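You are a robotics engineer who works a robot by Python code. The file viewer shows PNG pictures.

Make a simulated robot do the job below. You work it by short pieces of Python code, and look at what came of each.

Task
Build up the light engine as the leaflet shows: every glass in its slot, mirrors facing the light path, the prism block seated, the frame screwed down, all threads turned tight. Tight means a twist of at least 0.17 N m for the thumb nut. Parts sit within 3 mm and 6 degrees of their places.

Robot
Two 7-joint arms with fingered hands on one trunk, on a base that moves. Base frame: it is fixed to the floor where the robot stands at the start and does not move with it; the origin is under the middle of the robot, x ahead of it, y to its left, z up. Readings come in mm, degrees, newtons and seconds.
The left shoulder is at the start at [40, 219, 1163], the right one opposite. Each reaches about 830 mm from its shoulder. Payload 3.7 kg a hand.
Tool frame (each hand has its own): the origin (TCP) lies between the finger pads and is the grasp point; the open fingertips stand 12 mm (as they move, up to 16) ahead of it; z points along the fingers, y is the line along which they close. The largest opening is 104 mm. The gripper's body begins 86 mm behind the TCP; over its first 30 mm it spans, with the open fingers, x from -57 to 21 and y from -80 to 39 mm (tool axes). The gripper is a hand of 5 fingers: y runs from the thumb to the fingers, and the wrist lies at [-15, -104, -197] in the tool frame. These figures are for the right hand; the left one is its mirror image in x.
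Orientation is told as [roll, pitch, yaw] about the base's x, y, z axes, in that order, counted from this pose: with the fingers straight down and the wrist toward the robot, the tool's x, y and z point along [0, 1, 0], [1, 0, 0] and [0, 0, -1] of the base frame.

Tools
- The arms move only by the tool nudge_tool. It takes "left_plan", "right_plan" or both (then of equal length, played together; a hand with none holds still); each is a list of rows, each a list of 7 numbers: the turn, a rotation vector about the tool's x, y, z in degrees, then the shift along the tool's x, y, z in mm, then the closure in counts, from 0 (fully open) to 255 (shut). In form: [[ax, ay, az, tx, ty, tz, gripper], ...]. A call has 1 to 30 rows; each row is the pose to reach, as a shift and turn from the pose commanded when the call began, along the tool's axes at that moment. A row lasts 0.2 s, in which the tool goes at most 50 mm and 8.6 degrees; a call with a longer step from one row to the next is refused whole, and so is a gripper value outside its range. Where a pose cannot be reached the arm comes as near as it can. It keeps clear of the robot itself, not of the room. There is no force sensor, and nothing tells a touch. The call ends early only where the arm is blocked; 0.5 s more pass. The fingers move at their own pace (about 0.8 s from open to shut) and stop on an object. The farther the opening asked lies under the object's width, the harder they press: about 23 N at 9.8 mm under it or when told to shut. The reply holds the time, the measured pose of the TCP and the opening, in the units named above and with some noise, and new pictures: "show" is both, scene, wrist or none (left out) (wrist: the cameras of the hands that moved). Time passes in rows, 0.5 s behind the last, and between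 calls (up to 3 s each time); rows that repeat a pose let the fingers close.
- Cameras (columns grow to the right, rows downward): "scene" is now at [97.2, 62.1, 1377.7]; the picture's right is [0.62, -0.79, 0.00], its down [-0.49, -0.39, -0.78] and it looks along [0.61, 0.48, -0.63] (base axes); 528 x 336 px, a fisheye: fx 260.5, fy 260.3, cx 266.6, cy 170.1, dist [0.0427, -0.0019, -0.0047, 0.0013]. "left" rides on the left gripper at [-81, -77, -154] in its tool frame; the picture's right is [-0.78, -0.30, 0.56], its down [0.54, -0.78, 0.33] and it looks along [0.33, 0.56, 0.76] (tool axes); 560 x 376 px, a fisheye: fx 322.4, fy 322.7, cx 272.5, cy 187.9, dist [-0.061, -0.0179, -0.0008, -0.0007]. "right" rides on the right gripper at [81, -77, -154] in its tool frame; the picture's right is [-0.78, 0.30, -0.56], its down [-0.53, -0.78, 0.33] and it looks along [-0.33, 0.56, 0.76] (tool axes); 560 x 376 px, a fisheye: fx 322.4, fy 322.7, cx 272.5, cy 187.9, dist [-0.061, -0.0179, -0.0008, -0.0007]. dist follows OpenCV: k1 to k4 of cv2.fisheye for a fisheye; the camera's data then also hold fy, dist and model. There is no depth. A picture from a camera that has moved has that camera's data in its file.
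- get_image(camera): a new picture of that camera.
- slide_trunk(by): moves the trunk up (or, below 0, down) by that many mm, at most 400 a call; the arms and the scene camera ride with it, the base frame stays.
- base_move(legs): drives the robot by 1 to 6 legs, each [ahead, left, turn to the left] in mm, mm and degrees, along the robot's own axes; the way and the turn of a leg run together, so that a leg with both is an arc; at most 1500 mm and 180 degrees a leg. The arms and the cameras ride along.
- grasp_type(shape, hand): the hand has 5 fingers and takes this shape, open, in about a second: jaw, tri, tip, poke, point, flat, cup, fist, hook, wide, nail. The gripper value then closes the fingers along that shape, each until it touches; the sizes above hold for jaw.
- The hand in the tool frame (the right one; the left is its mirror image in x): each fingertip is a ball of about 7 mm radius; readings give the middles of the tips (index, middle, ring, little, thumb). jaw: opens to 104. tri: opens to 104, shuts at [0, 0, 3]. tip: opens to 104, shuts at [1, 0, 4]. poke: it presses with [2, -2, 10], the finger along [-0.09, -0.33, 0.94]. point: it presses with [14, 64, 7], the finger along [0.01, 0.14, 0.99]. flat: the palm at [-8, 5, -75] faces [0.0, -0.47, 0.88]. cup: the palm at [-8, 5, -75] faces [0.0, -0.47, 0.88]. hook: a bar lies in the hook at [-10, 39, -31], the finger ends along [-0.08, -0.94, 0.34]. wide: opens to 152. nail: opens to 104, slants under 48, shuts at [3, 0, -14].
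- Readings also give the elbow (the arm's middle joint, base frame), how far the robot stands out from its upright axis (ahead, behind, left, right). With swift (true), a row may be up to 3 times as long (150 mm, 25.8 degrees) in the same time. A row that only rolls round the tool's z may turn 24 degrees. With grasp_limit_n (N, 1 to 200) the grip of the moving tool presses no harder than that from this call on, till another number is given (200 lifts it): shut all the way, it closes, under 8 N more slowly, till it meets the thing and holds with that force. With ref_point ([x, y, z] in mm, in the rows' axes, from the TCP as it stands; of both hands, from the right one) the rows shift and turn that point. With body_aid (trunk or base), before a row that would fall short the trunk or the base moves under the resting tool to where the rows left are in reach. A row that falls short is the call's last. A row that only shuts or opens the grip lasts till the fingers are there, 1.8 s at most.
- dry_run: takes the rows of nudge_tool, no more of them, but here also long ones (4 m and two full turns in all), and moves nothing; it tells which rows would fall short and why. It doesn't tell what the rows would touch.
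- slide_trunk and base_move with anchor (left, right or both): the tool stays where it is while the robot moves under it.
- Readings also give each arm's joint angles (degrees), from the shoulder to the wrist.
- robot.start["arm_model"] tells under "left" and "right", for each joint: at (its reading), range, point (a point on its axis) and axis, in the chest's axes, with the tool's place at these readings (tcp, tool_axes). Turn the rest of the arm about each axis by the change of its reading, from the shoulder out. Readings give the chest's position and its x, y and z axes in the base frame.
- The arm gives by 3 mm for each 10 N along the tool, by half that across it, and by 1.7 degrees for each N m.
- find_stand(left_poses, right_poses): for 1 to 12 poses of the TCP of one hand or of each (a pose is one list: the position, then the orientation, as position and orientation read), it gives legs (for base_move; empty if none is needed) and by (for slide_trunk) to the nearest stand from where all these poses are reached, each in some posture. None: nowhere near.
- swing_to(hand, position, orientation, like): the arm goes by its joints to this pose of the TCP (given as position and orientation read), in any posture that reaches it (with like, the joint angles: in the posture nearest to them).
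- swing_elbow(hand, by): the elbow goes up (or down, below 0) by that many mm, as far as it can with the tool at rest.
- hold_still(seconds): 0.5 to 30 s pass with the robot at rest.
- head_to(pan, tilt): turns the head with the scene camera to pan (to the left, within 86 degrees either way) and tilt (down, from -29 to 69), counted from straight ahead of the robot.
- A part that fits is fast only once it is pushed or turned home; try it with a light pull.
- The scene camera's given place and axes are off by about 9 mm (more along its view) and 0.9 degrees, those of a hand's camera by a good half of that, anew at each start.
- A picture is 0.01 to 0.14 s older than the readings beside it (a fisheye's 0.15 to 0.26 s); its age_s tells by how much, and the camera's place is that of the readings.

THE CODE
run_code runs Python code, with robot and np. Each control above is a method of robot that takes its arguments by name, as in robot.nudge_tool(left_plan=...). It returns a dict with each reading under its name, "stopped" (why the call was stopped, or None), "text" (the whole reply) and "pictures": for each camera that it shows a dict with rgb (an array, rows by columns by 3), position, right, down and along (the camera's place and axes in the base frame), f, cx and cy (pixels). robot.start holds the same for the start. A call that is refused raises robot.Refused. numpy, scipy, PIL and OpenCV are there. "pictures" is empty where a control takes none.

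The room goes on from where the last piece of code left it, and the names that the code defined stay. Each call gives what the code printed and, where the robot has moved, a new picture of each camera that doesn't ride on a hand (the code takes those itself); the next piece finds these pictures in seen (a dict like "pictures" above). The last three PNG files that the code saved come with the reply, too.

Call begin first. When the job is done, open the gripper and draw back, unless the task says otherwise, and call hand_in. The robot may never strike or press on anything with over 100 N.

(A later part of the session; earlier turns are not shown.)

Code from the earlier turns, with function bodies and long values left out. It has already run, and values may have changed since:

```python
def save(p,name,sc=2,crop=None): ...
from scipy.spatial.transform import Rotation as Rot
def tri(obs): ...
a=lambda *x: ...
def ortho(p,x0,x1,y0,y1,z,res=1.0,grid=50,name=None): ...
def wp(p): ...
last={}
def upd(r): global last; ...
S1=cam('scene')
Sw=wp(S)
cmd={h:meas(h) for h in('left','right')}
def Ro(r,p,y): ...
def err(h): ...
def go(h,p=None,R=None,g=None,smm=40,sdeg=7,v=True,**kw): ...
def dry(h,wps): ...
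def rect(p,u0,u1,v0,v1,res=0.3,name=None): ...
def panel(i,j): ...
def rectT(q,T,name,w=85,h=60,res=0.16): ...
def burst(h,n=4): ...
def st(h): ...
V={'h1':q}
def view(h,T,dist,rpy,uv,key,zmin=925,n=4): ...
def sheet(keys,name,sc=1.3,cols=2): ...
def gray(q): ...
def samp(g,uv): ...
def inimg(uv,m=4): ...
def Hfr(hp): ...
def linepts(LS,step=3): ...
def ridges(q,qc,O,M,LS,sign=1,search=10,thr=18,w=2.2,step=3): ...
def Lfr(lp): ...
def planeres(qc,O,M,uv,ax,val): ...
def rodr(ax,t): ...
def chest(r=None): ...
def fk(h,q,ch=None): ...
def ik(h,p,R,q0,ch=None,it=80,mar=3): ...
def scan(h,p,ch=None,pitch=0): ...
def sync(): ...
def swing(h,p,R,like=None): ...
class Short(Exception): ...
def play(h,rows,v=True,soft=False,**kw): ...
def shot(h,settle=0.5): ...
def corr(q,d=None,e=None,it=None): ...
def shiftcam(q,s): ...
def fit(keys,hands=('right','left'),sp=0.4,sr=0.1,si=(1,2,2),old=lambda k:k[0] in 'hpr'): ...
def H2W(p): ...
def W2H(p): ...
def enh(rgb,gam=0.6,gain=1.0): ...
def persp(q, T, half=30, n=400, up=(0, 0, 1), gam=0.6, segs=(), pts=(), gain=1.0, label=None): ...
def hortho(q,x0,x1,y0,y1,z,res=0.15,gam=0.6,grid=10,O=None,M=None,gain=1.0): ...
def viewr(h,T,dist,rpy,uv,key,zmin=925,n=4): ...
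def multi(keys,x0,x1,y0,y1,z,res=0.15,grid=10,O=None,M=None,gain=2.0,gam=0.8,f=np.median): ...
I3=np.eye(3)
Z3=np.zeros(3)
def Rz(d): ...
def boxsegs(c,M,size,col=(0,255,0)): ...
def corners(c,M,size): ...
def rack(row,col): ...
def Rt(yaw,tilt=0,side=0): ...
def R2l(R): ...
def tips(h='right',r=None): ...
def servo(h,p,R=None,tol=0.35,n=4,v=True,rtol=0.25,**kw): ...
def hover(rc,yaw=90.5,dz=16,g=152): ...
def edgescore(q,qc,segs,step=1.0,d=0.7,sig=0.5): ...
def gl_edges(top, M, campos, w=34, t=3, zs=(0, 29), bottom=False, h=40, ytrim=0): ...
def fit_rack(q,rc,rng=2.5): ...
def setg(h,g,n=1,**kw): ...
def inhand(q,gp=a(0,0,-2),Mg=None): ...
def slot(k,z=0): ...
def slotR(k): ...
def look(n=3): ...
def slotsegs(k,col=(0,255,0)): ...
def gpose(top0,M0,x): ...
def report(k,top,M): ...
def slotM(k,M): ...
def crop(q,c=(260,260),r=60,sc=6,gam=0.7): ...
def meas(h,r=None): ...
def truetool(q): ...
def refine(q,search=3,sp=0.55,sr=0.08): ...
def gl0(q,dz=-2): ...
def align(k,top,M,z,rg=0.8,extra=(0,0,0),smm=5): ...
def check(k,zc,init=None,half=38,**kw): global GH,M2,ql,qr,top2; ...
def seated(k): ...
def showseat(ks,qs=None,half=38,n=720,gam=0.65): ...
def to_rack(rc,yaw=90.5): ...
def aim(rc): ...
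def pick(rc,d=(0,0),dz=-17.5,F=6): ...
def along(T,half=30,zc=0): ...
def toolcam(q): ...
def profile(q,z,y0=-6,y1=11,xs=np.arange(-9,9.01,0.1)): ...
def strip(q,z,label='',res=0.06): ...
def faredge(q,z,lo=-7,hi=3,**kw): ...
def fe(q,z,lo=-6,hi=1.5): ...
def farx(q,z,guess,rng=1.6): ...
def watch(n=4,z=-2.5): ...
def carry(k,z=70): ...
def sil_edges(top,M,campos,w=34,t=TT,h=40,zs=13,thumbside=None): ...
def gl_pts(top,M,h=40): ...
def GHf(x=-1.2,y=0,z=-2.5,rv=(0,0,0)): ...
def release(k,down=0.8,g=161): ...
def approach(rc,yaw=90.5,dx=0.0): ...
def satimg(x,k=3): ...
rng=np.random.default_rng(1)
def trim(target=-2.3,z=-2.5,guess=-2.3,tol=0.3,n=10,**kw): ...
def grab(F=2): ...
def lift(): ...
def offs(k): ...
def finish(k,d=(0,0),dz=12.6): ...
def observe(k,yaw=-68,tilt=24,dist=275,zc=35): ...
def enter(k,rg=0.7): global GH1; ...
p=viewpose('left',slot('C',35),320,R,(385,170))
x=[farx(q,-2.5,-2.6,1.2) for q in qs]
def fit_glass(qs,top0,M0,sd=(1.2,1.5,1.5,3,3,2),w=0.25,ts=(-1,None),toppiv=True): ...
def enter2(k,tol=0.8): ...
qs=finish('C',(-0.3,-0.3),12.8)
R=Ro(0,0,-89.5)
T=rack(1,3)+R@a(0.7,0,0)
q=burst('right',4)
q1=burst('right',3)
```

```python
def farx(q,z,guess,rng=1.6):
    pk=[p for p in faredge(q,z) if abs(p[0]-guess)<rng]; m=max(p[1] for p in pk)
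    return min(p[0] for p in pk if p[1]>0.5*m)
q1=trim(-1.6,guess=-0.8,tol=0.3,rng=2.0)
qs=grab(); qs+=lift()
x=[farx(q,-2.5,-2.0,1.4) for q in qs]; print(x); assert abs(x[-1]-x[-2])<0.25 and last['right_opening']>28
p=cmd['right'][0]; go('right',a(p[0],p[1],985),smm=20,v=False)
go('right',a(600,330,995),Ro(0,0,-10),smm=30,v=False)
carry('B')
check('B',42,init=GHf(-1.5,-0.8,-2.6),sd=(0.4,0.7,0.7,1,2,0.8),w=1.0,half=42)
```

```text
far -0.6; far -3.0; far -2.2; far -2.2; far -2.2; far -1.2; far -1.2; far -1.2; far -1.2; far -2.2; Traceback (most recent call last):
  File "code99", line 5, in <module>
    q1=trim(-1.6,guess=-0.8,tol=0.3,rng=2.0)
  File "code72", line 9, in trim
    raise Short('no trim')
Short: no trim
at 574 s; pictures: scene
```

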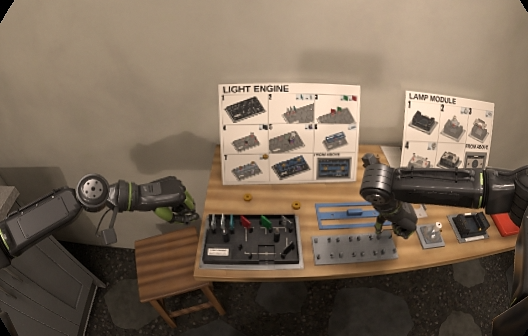

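```python
def trim2(target,guess,z=-2.5,tol=0.3,n=16,**kw):
    p0,R0_=cmd['right'][0].copy(),cmd['right'][1].copy(); dx=0
    for i in range(n):
        q=burst('right',3); x=farx(q,z,guess,**kw); print('far',x,end='; ')
        if abs(x-target)<=tol+1e-6: return q
        dx+=np.clip(x-target,-1,1)*0.35
        go('right',p0+R0_@a(dx,rng.uniform(-.8,.8),rng.uniform(-.3,.3)),R0_@Rot.from_rotvec(rng.uniform(-.35,.35,3),degrees=True).as_matrix(),v=False)
    raise Short('no trim')
q1=trim2(-1.6,-1.6,tol=0.3,rng=2.0)
qs=grab(); qs+=lift()
x=[farx(q,-2.5,-2.0,1.4) for q in qs]; print(x); assert abs(x[-1]-x[-2])<0.25 and last['right_opening']>28
p=cmd['right'][0]; go('right',a(p[0],p[1],985),smm=20,v=False)
go('right',a(600,330,995),Ro(0,0,-10),smm=30,v=False)
carry('B')
check('B',42,init=GHf(-1.5,-0.8,-2.6),sd=(0.4,0.7,0.7,1,2,0.8),w=1.0,half=42)
```

```text
far -1.1; far -1.2; far -2.2; far -1.0; far -2.1; far -1.1; far -1.0; far -2.2; far -2.1; far -1.2; far -1.3; open 31.4 [ 0.1 22.9  4. ] [  0.2 -24.3   3. ] [-1.51 -0.26 -0.56]
29.7 [  0.1  22.9   4.    0.2 -24.3   3. ] [(-7.0, 3.3), (-1.6, 84.1), (-0.0, 20.2)]
29.7 [  0.1  22.9   4.    0.2 -24.3   3. ] [(-1.6, 81.8), (-0.0, 18.5)]
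29.7 [  0.1  22.9   4.    0.2 -24.3   3. ] [(-7.2, 3.3), (-1.6, 79.4), (-0.0, 19.3)]
29.6 [  0.1  22.9   4.    0.2 -24.3   3. ] [(-5.7, 4.1), (-2.3, 88.9), (-0.0, 30.4)]
29.6 [  0.1  22.9   4.    0.2 -24.3   3. ] [(-5.7, 3.0), (-4.5, 3.8), (-2.2, 97.6), (-0.0, 31.8)]
[-1.6, -1.6, -1.6, -2.3, -2.2]
29.6 [  0.1  22.9   4.    0.2 -24.3   3. ] [(-7.5, 9.4), (-3.8, 18.5), (-2.9, 25.3), (-1.6, 90.7), (-0.1, 6.0)]
29.6 [  0.1  22.9   4.    0.2 -24.3   3. ] [(-6.6, 60.2), (-4.4, 5.5), (-3.0, 75.0), (-1.6, 67.1), (0.3, 13.3)]
right p [579.54 606.46 927.33] o [ 0.   0.  45.2] err [ 0.77  0.03 -0.49] [ 0.    0.   -0.32] open 29.6 q [  92   19 -114  112   45  -48   69] elb [ 512.  248. 1237.] t 602.6
R (array([-0.58, -0.24,  0.58,  0.07,  0.  ,  0.07]), array([38, 21, 22, 21, 17]), 69) 
L (array([ 0.11, -0.4 , -1.26,  0.  , -0.01,  0.04]), array([37, 10,  0, 16, 25]), 40)
tool in H [-0.01 52.32 69.28] cmd [-0.   52.05 70.  ]
-293.6 [-0.    0.17  0.79 -0.4   1.38  0.48]
-293.6 [-0.    0.17  0.78 -0.4   1.37  0.52]
bottom rel slot (normal,along,z) [ 0.34 -0.69 32.69] top [ 1.3  -0.45 72.68] rot [-0.34  1.38  0.23]
in hand [-1.5  -0.63 -3.39] [-0.4   1.38  0.48]
at 604 s; pictures: scene, a.png
```

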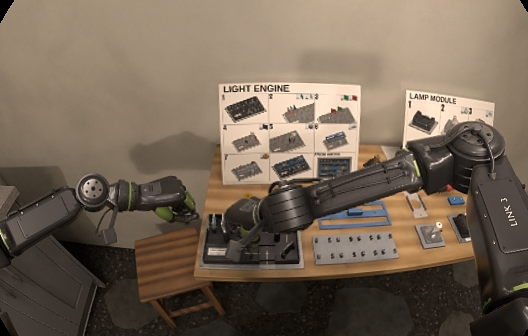

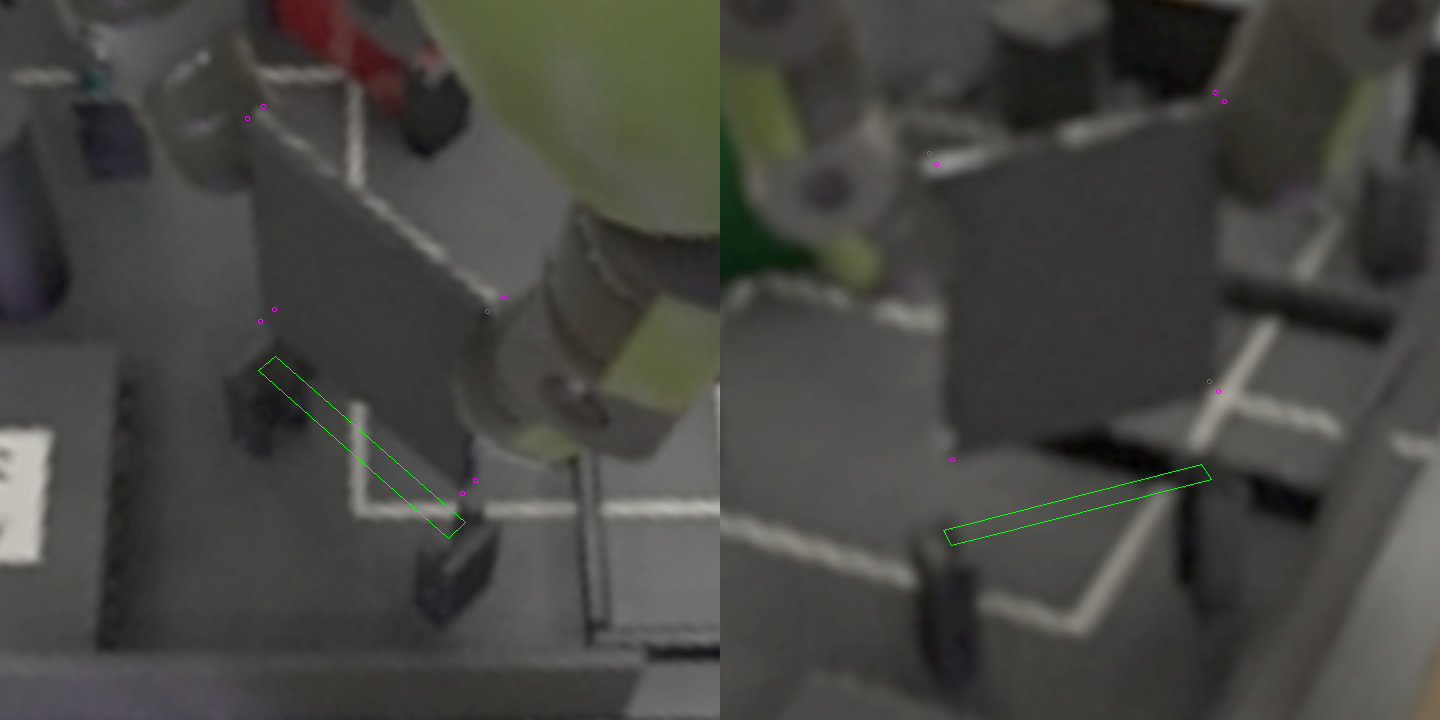

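```python
enter('B',rg=0.6)
```

```text
right p [577.94 607.16 919.23] o [-1.1  0.  45.3] err [-0.6  -0.29  0.61] [-0.34 -0.05 -0.08] open 29.6 q [  90   19 -114  112   43  -49   70] elb [ 513.  251. 1228.] t 604.4
R (array([0.95, 0.2 , 0.12, 0.04, 0.06, 0.04]), array([38, 17, 21, 21, 17]), 64) 
L (array([ 0.14, -0.44, -1.24, -0.01, -0.02,  0.04]), array([24, 13,  3,  9, 24]), 43)
tool in H [-0.43 52.96 59.97] cmd [-0.22 53.07 60.8 ]
-275.9 [-0.13 -0.24  0.32  0.24 -0.16  0.46]
-275.9 [-0.13 -0.24  0.33  0.21 -0.15  0.44]
bottom rel slot (normal,along,z) [ 0.22 -0.59 23.71] top [ 0.36 -0.54 63.71] rot [-0.06  0.2   0.65]
in hand [-1.38 -0.87 -3.72] [-0.15  1.23  0.94]
right p [578.43 607.07 912.83] o [-1.   0.  45.3] err [-0.11 -0.38 -0.08] [-0.27  0.02 -0.08] open 29.6 q [  90   19 -114  111   42  -49   70] elb [ 509.  251. 1225.] t 606.5
29.6 [  0.1  22.9   4.    0.2 -24.3   3. ] [(-3.0, 34.4), (-1.6, 57.5), (0.1, 7.9)]
right p [578.68 606.21 908.43] o [-1.   0.  45.3] err [ 0.14 -1.23  0.52] [-0.27  0.02 -0.08] open 29.6 q [  89   19 -114  111   41  -49   70] elb [ 512.  252. 1223.] t 608.0
29.6 [  0.1  22.9   4.    0.2 -24.3   3. ] [(-7.4, 4.1), (-5.9, 4.1), (-4.3, 4.0), (-3.1, 49.4), (-1.7, 67.8), (0.2, 4.3)]
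R (array([-0.58,  0.88,  0.32,  0.04,  0.04,  0.08]), array([28, 21, 21, 20, 19]), 69) 
L (array([ 0.16, -0.41, -1.24, -0.  , -0.02,  0.03]), array([11,  8,  9,  9, 23]), 45)
tool in H [-0.15 52.78 49.6 ] cmd [-0.22 53.07 50.09]
-265.3 [-0.14 -0.19 -2.65  1.63  1.82  0.27]
-264.2 [-0.03 -0.8  -2.87  1.88  1.3   1.19]
bottom rel slot (normal,along,z) [-0.91  0.47 10.41] top [ 0.66 -0.43 50.37] rot [1.3  2.25 0.46]
in hand [-1.29 -0.84 -0.75] [1.23 3.21 0.72]
at 610 s; pictures: scene, a.png
```

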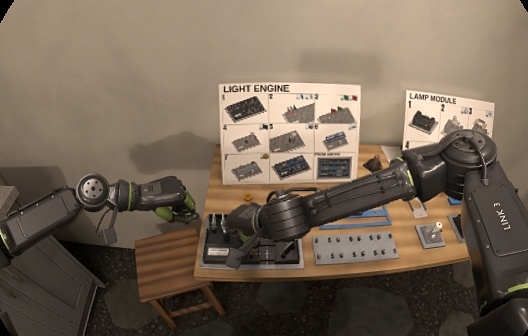

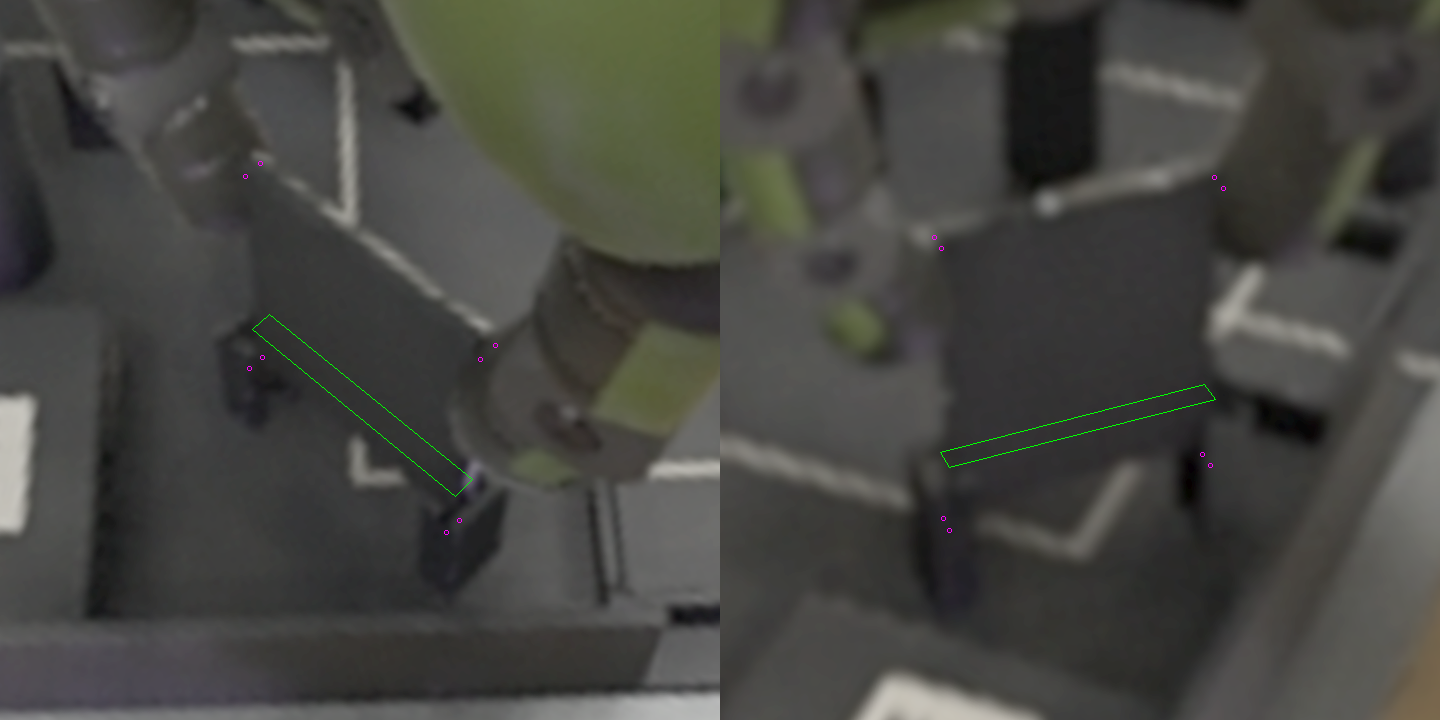

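```python
qs=finish('B',(0,0),12.2)
```

```text
right p [579.95 607.61 895.33] o [-1.   0.  45.3] err [ 1.41  0.16 -0.38] [-0.27  0.02 -0.08] open 29.5 q [  87   18 -115  110   39  -48   70] elb [ 514.  254. 1213.] t 611.7
29.5 [  0.1  22.9   4.    0.2 -24.3   3. ] [(-7.3, 4.8), (-4.6, 8.2), (-3.1, 77.0), (-1.7, 76.0), (0.1, 10.5)]
open 37.4 [-0.1 27.4  4.1] [ -1.  -27.2   2.5] [ 1.21 -0.41 -0.58]
R (array([-0.67,  0.63, -0.44, -0.  ,  0.06,  0.05]), array([36, 44, 25, 23, 25]), 62) 
L (array([ 0.12, -0.37, -1.19,  0.  , -0.02,  0.04]), array([18, 16, 10, 30, 19]), 45)
at 618 s; pictures: scene, a.png
```

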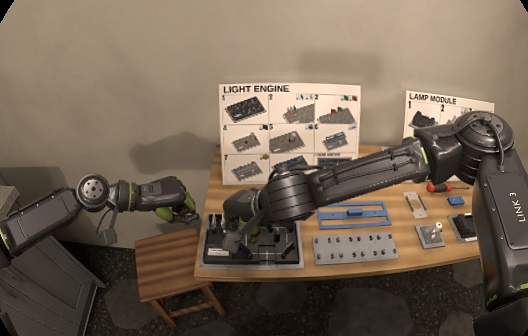

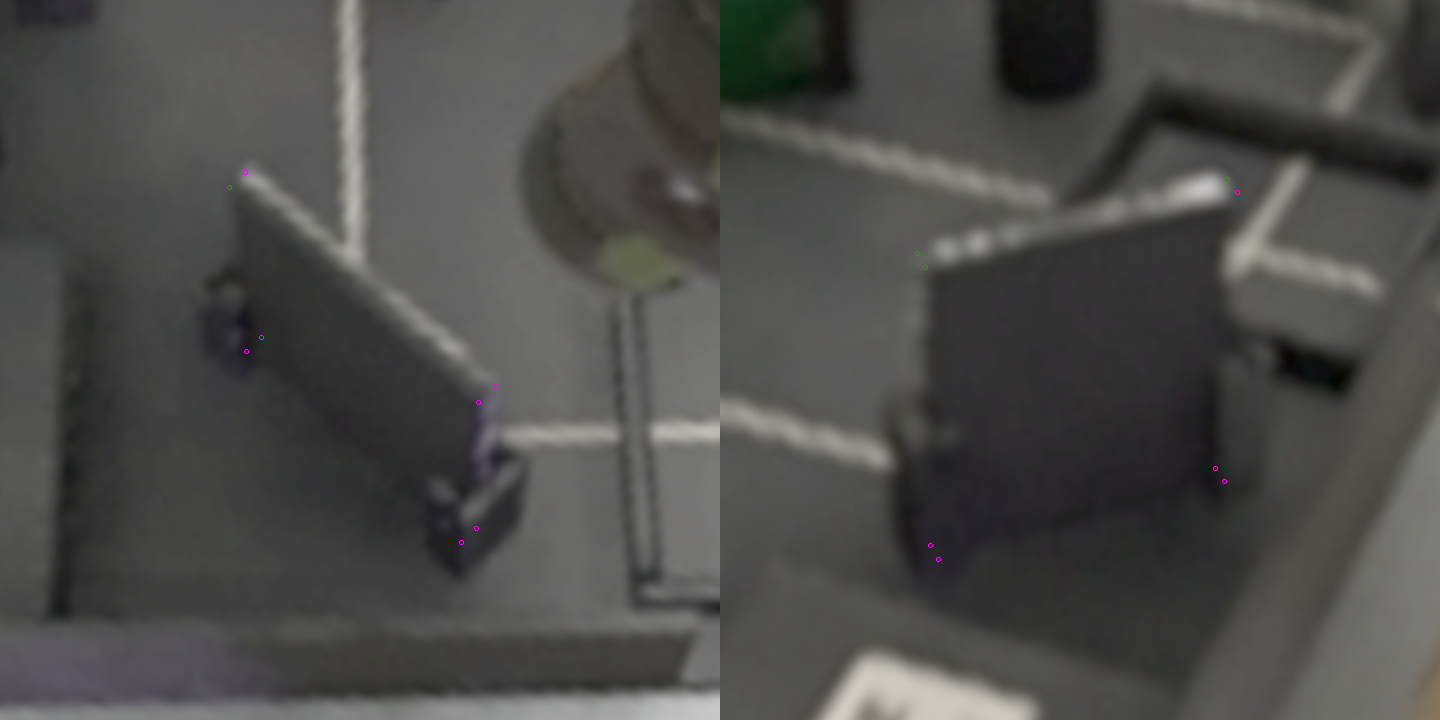

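```python
go('right',a(580,500,1010),Ro(0,0,30),smm=25)
go('left',a(600,820,1040),Rt(-45,10))
q=burst('right'); refine(q); V['all1']=q; save(q,'a.png',2)
go('right',a(580,330,1060),Ro(0,0,20))
sheet([multi(['g1','g3','g4','g5','g6','l1','l2','l3','l4','l5','l6','h2','h3','h4','h6','h7','f2'],-34,30,-32,32,z,0.14,grid=5,gain=2.2) for z in(0,4,6,8,10,12)],'b.png',1,3)
r=upd(robot.head_to(pan=-50,tilt=35)); Sx=wp(r['pictures']['scene']); Sx['h']='scene'; save(Sx,'c.png',2.5)
```

```text
right p [ 580.45  499.71 1010.23] o [ 0.1 -0.1 30.1] err [ 0.45 -0.29  0.23] [ 0.14 -0.04  0.1 ] open 36.5 q [ 104   38 -112  128   54  -57   73] elb [ 460.  154. 1293.] t 619.6
left p [ 599.61  820.83 1041.88] o [  0.  -10.  -44.8] err [-0.39  0.83  1.88] [0.  0.  0.2] open 95.9 q [ 71  83 -73 120  95 -43 -11] elb [ 262. 1085. 1221.] t 620.9
right p [ 579.93  329.11 1062.03] o [ 0.   0.  20.1] err [-0.07 -0.89  2.03] [-0.  -0.   0.1] open 36.1 q [ 118   72 -116  132   71  -57   47] elb [ 316.   40. 1281.] t 622.8
at 624 s; pictures: scene, a.png, b.png, c.png
```

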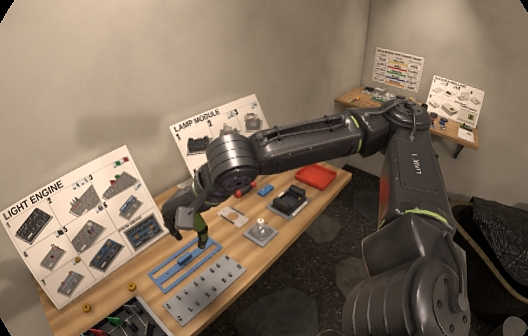

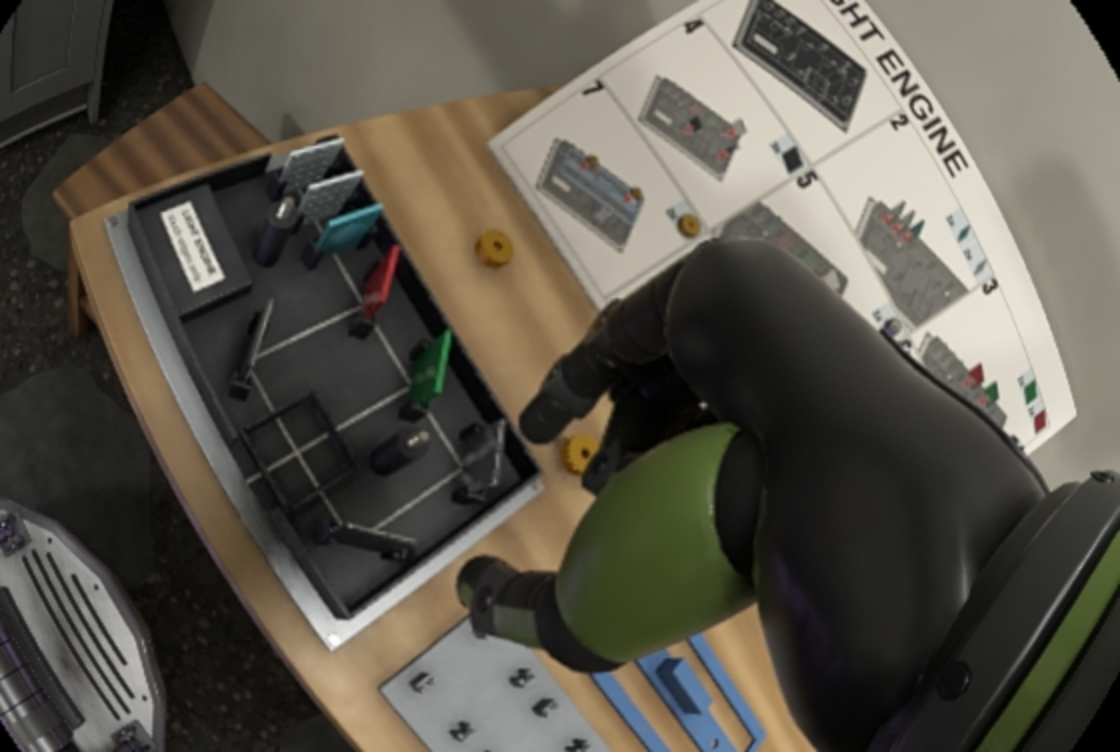

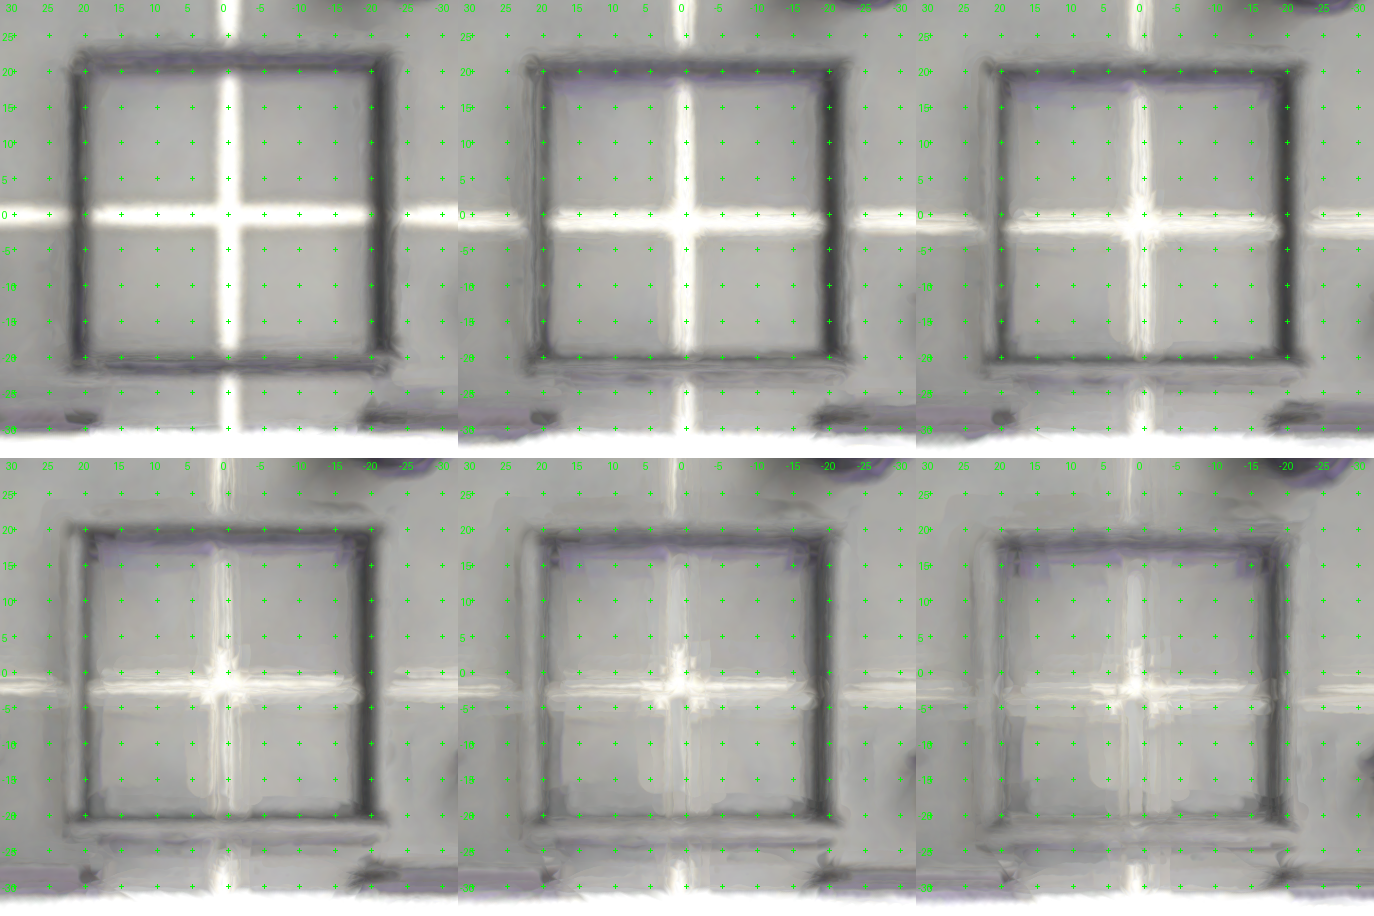

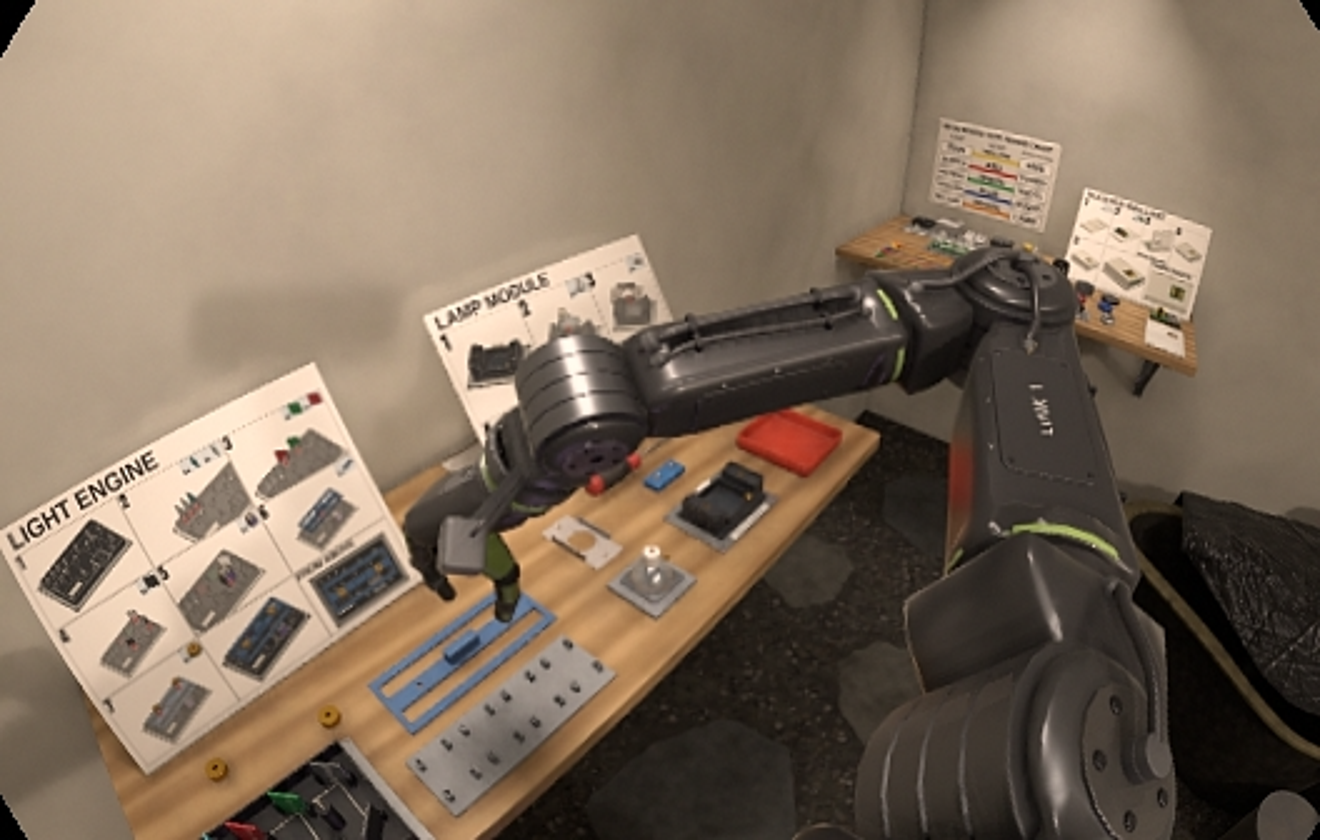

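```python
r=upd(robot.head_to(pan=-86,tilt=40)); Sx=wp(r['pictures']['scene']); Sx['h']='scene'; save(Sx,'c.png',2)
ortho(Sx,-900,1100,-1600,500,0,2.0,grid=100,name='a.png')
print(tri([(Sw,a(1428,655)/3),(S1,a(1438,520)/3)]))
```

```text
(array([ 765.1 , -338.34,  860.16]), array([0.85, 0.7 ]))
at 626 s; pictures: scene, c.png, a.png
```

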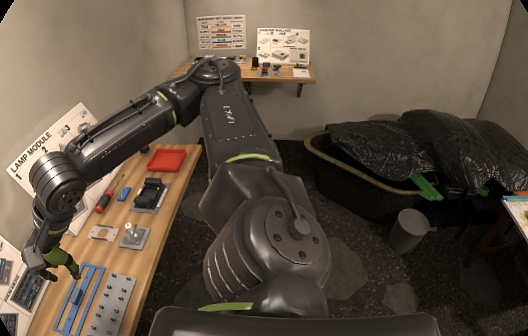

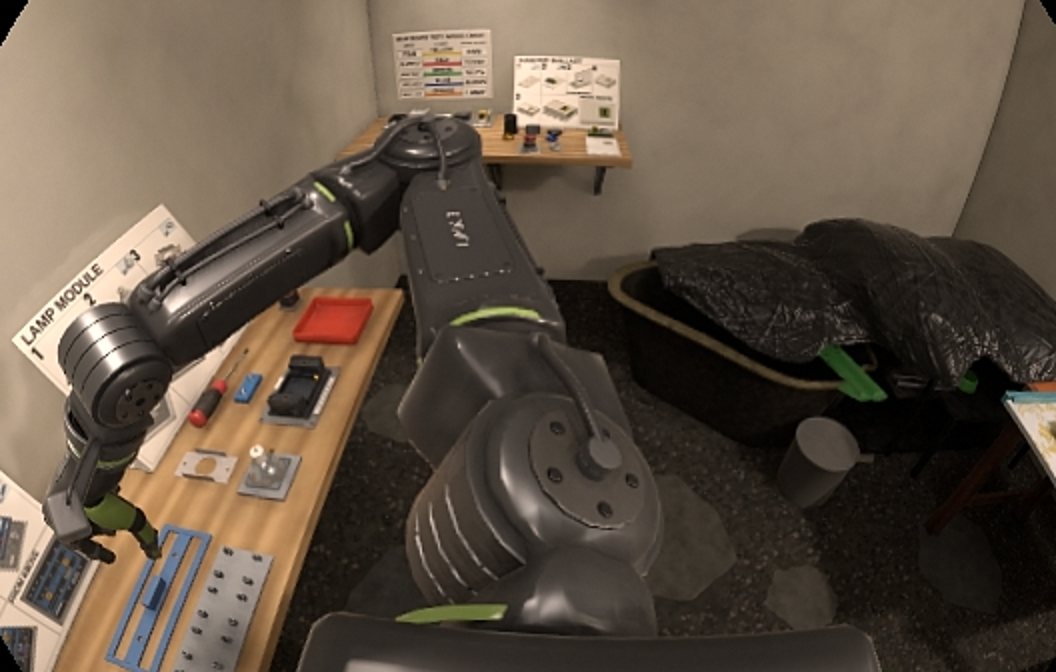

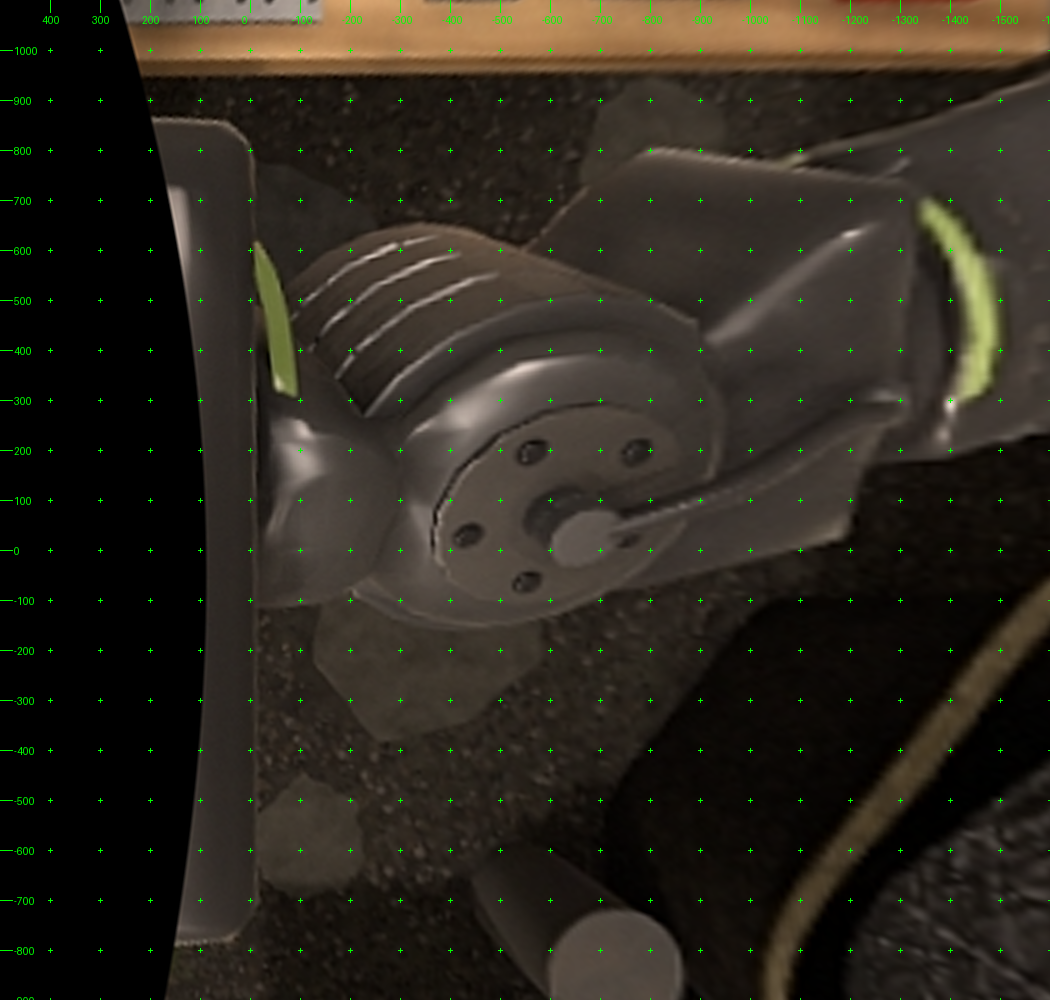

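```python
upd(robot.head_to(pan=-20,tilt=42))
print(last['robot x, y, heading']); BASE0=last['robot x, y, heading']
r=upd(robot.base_move(legs=[[0,-620,0]])); print(r['stopped'],r['robot x, y, heading']); sync(); print(chest()[0]); st('right'); st('left')
setg('right',60,1,grasp_limit_n=200)
PB=a(765,-338,875)
view('right',PB,260,(0,0,0),(215,235),'pb1',zmin=930)
save(V['pb1'],'a.png',2)
sheet([persp(V['pb1'],PB,45,600,gam=0.8)],'b.png',1,1)
```

```text
[63.5, 574.4, 10.1]
None [174.4, -33.4, 10.0]
[ 166.23  -62.12 1232.6 ]
right p [ 578.07 -288.83 1060.93] o [-0.1  0.  19.9] err [0. 0. 0.] [0. 0. 0.] open 36.1 q [ 118   71 -116  132   71  -57   47] elb [ 310. -574. 1284.] t 631.9
left p [ 599.84  202.11 1042.98] o [ -0.1 -10.  -45. ] err [0. 0. 0.] [0. 0. 0.] open 95.9 q [ 71  83 -72 120  96 -44 -11] elb [ 264.  469. 1221.] t 631.9
open 78.3 [ 0.  46.8  4.4] [ -0.1 -47.8   3.1] [-0.17  1.86  2.7 ]
right p [ 746.14 -350.87  954.53] o [-0.1 -0.1  0. ] err [-0.57  0.61  2.57] [-0.1 -0.1 -0. ] open 78.3 q [  99   52 -119   92   62  -43   58] elb [ 413. -519. 1262.] t 635.1
at 636 s; pictures: scene, a.png, b.png
```

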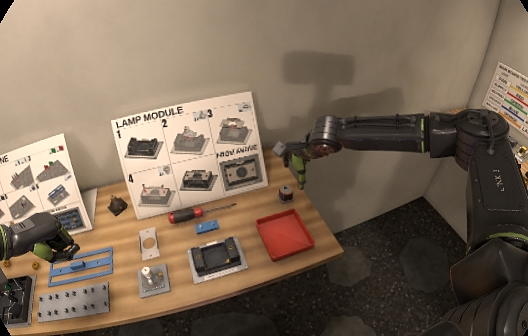

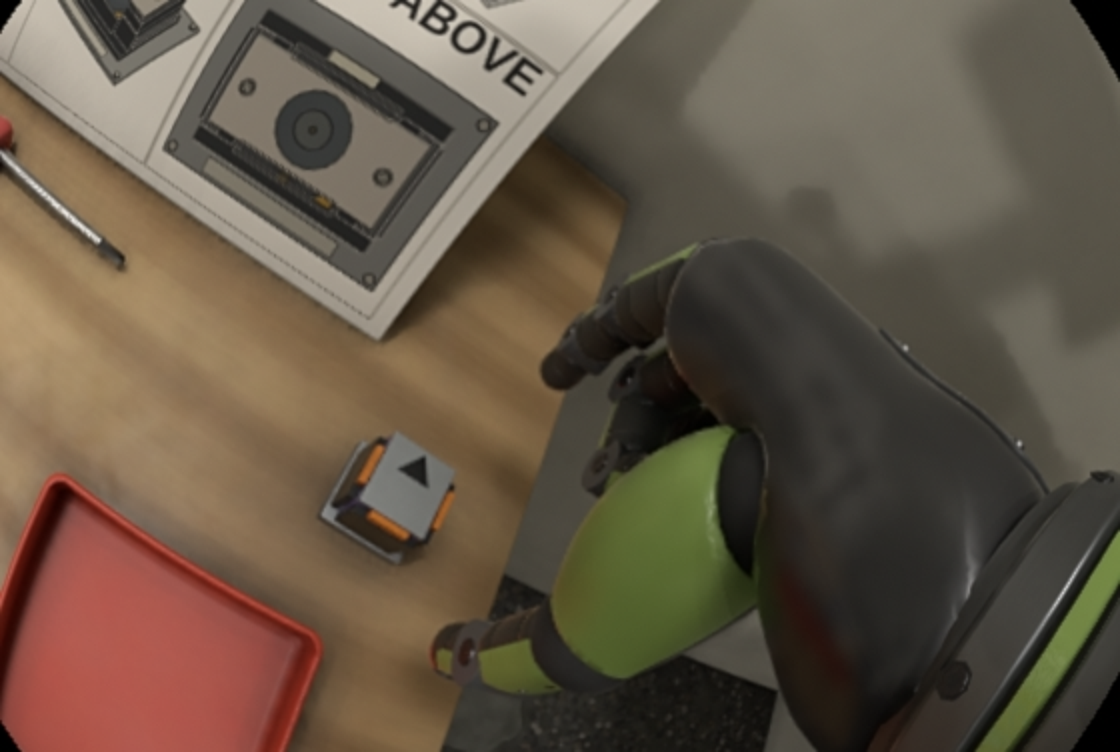

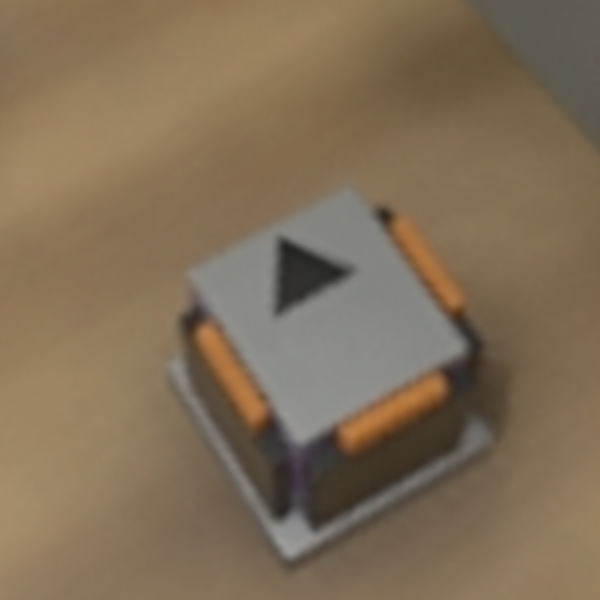

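```python
view('right',PB,250,(0,0,40),(215,235),'pb2',zmin=930)
view('right',PB,250,(0,0,-45),(215,235),'pb3',zmin=930)
view('right',PB,250,(0,0,-88),(215,235),'pb4',zmin=930)
pk=[k for k in('pb1','pb2','pb3','pb4') if k in V]
sheet([persp(V[k],PB,45,480,gam=0.7) for k in pk],'a.png',1,2)
sheet([multi(pk,735,795,-365,-305,z,0.13,grid=10,O=Z3,M=I3,gain=1.2,f=np.mean) for z in(852,856,884,887,890,893)],'b.png',1,3)
```

```text
right p [ 762.67 -358.42  943.93] o [ 0.3  0.1 39.8] err [-1.56  1.3   0.86] [ 0.17  0.27 -0.2 ] open 78.3 q [  88   51 -104   71  112  -41  -31] elb [ 418. -515. 1220.] t 637.2
right p [ 742.57 -336.31  945.93] o [ -0.1   0.1 -44.9] err [-0.73  2.82  2.86] [-0.    0.14  0.1 ] open 78.3 q [  96   39 -115   90   57  -75  106] elb [ 463. -469. 1251.] t 640.7
right p [ 749.39 -323.82  946.73] o [ -0.1   0.  -88. ] err [1.02 0.2  3.66] [-0.   0.1  0. ] open 78.3 q [  90   23 -110   66   71  -97  132] elb [ 500. -389. 1230.] t 643.6
at 644 s; pictures: scene, a.png, b.png
```

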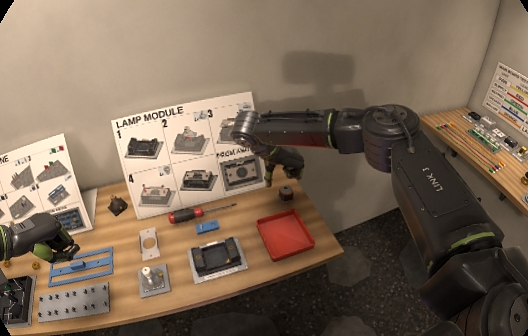

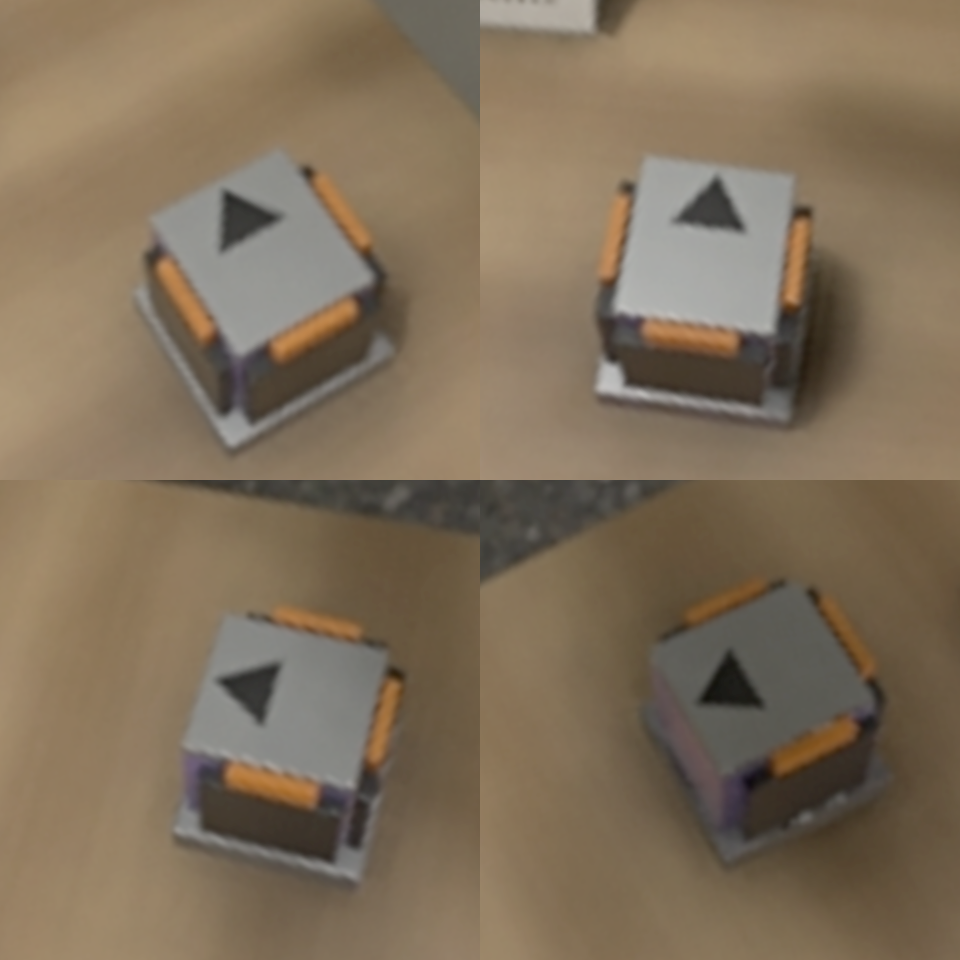

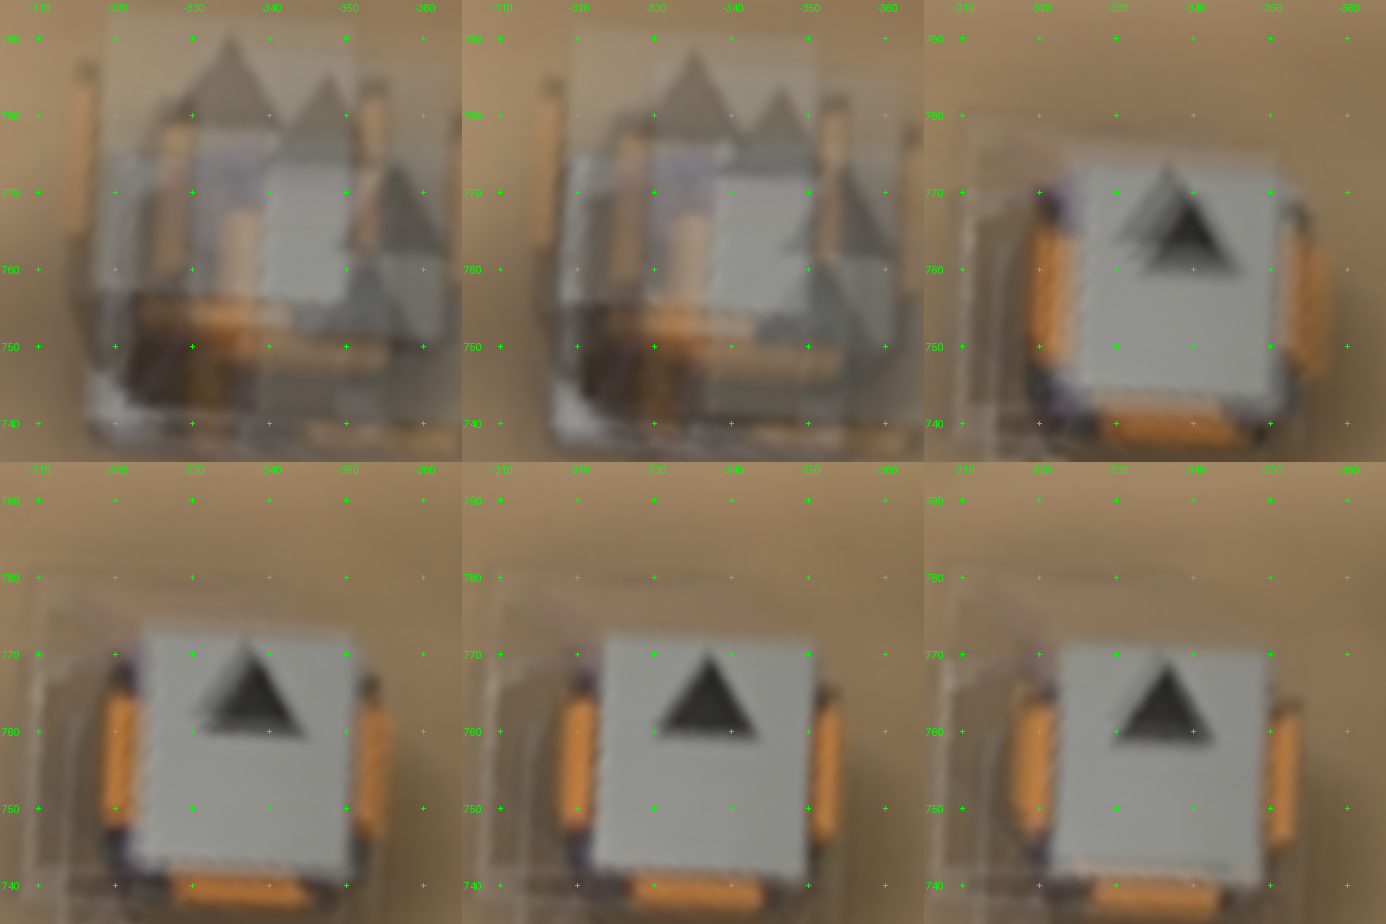

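```python
cmd['right']=(cmd['right'][0]+a(-0.3,1.3,2.6),cmd['right'][1])
PT=a(756.6,-336.4,890.5); PY=-2.5
R=Ro(0,0,-90+PY); print(dry('right',[(PT+a(0,0,20),R),(PT-a(0,0,5),R)])[:200])
go('right',PT+a(0,0,45),R,g=120,smm=15); go('right',PT+a(0,0,20),smm=10)
def prism_segs(top,M):
    S_=[]
    for (sx,sy,z) in[(15,14,0),(19,19,-36.5)]:
        P=[top+M@a(x*sx,y*sy,z) for x,y in[(1,1),(1,-1),(-1,-1),(-1,1)]]; S_+=[(P[i],P[(i+1)%4]) for i in range(4)]
    return S_
q=burst('right'); pt,Rt_=truetool(q); print(pt)
sheet([persp(qq,PT-a(0,0,15),45,480,gam=0.7,pts=[s[0] for s in prism_segs(PT,Rz(PY))]) for qq in[q]+[V[k] for k in pk]],'a.png',1,3)
```

```text
every row is in reach
right fingertips at the last pose, as now bent (base frame): [[812.0, -244.0, 880.0], [796.0, -195.0, 931.0], [780.0, -194.0, 940.0], [769.0, -194.0, 946.0], [799.0, -150.0, 881.
right p [ 757.38 -337.55  936.23] o [ -0.3  -0.1 -92.5] err [ 0.78 -1.15  0.73] [-0.09  0.3  -0.  ] open 56.2 q [  88   22 -109   59   71  -96  131] elb [ 506. -382. 1221.] t 645.0
right p [ 757.74 -336.7   909.13] o [ -0.3  -0.1 -92.6] err [ 1.14 -0.3  -1.37] [-0.09  0.3  -0.1 ] open 56.0 q [  86   20 -110   56   70  -94  131] elb [ 508. -375. 1207.] t 645.9
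[ 758.26 -336.91  910.27]
at 646 s; pictures: scene, a.png
```

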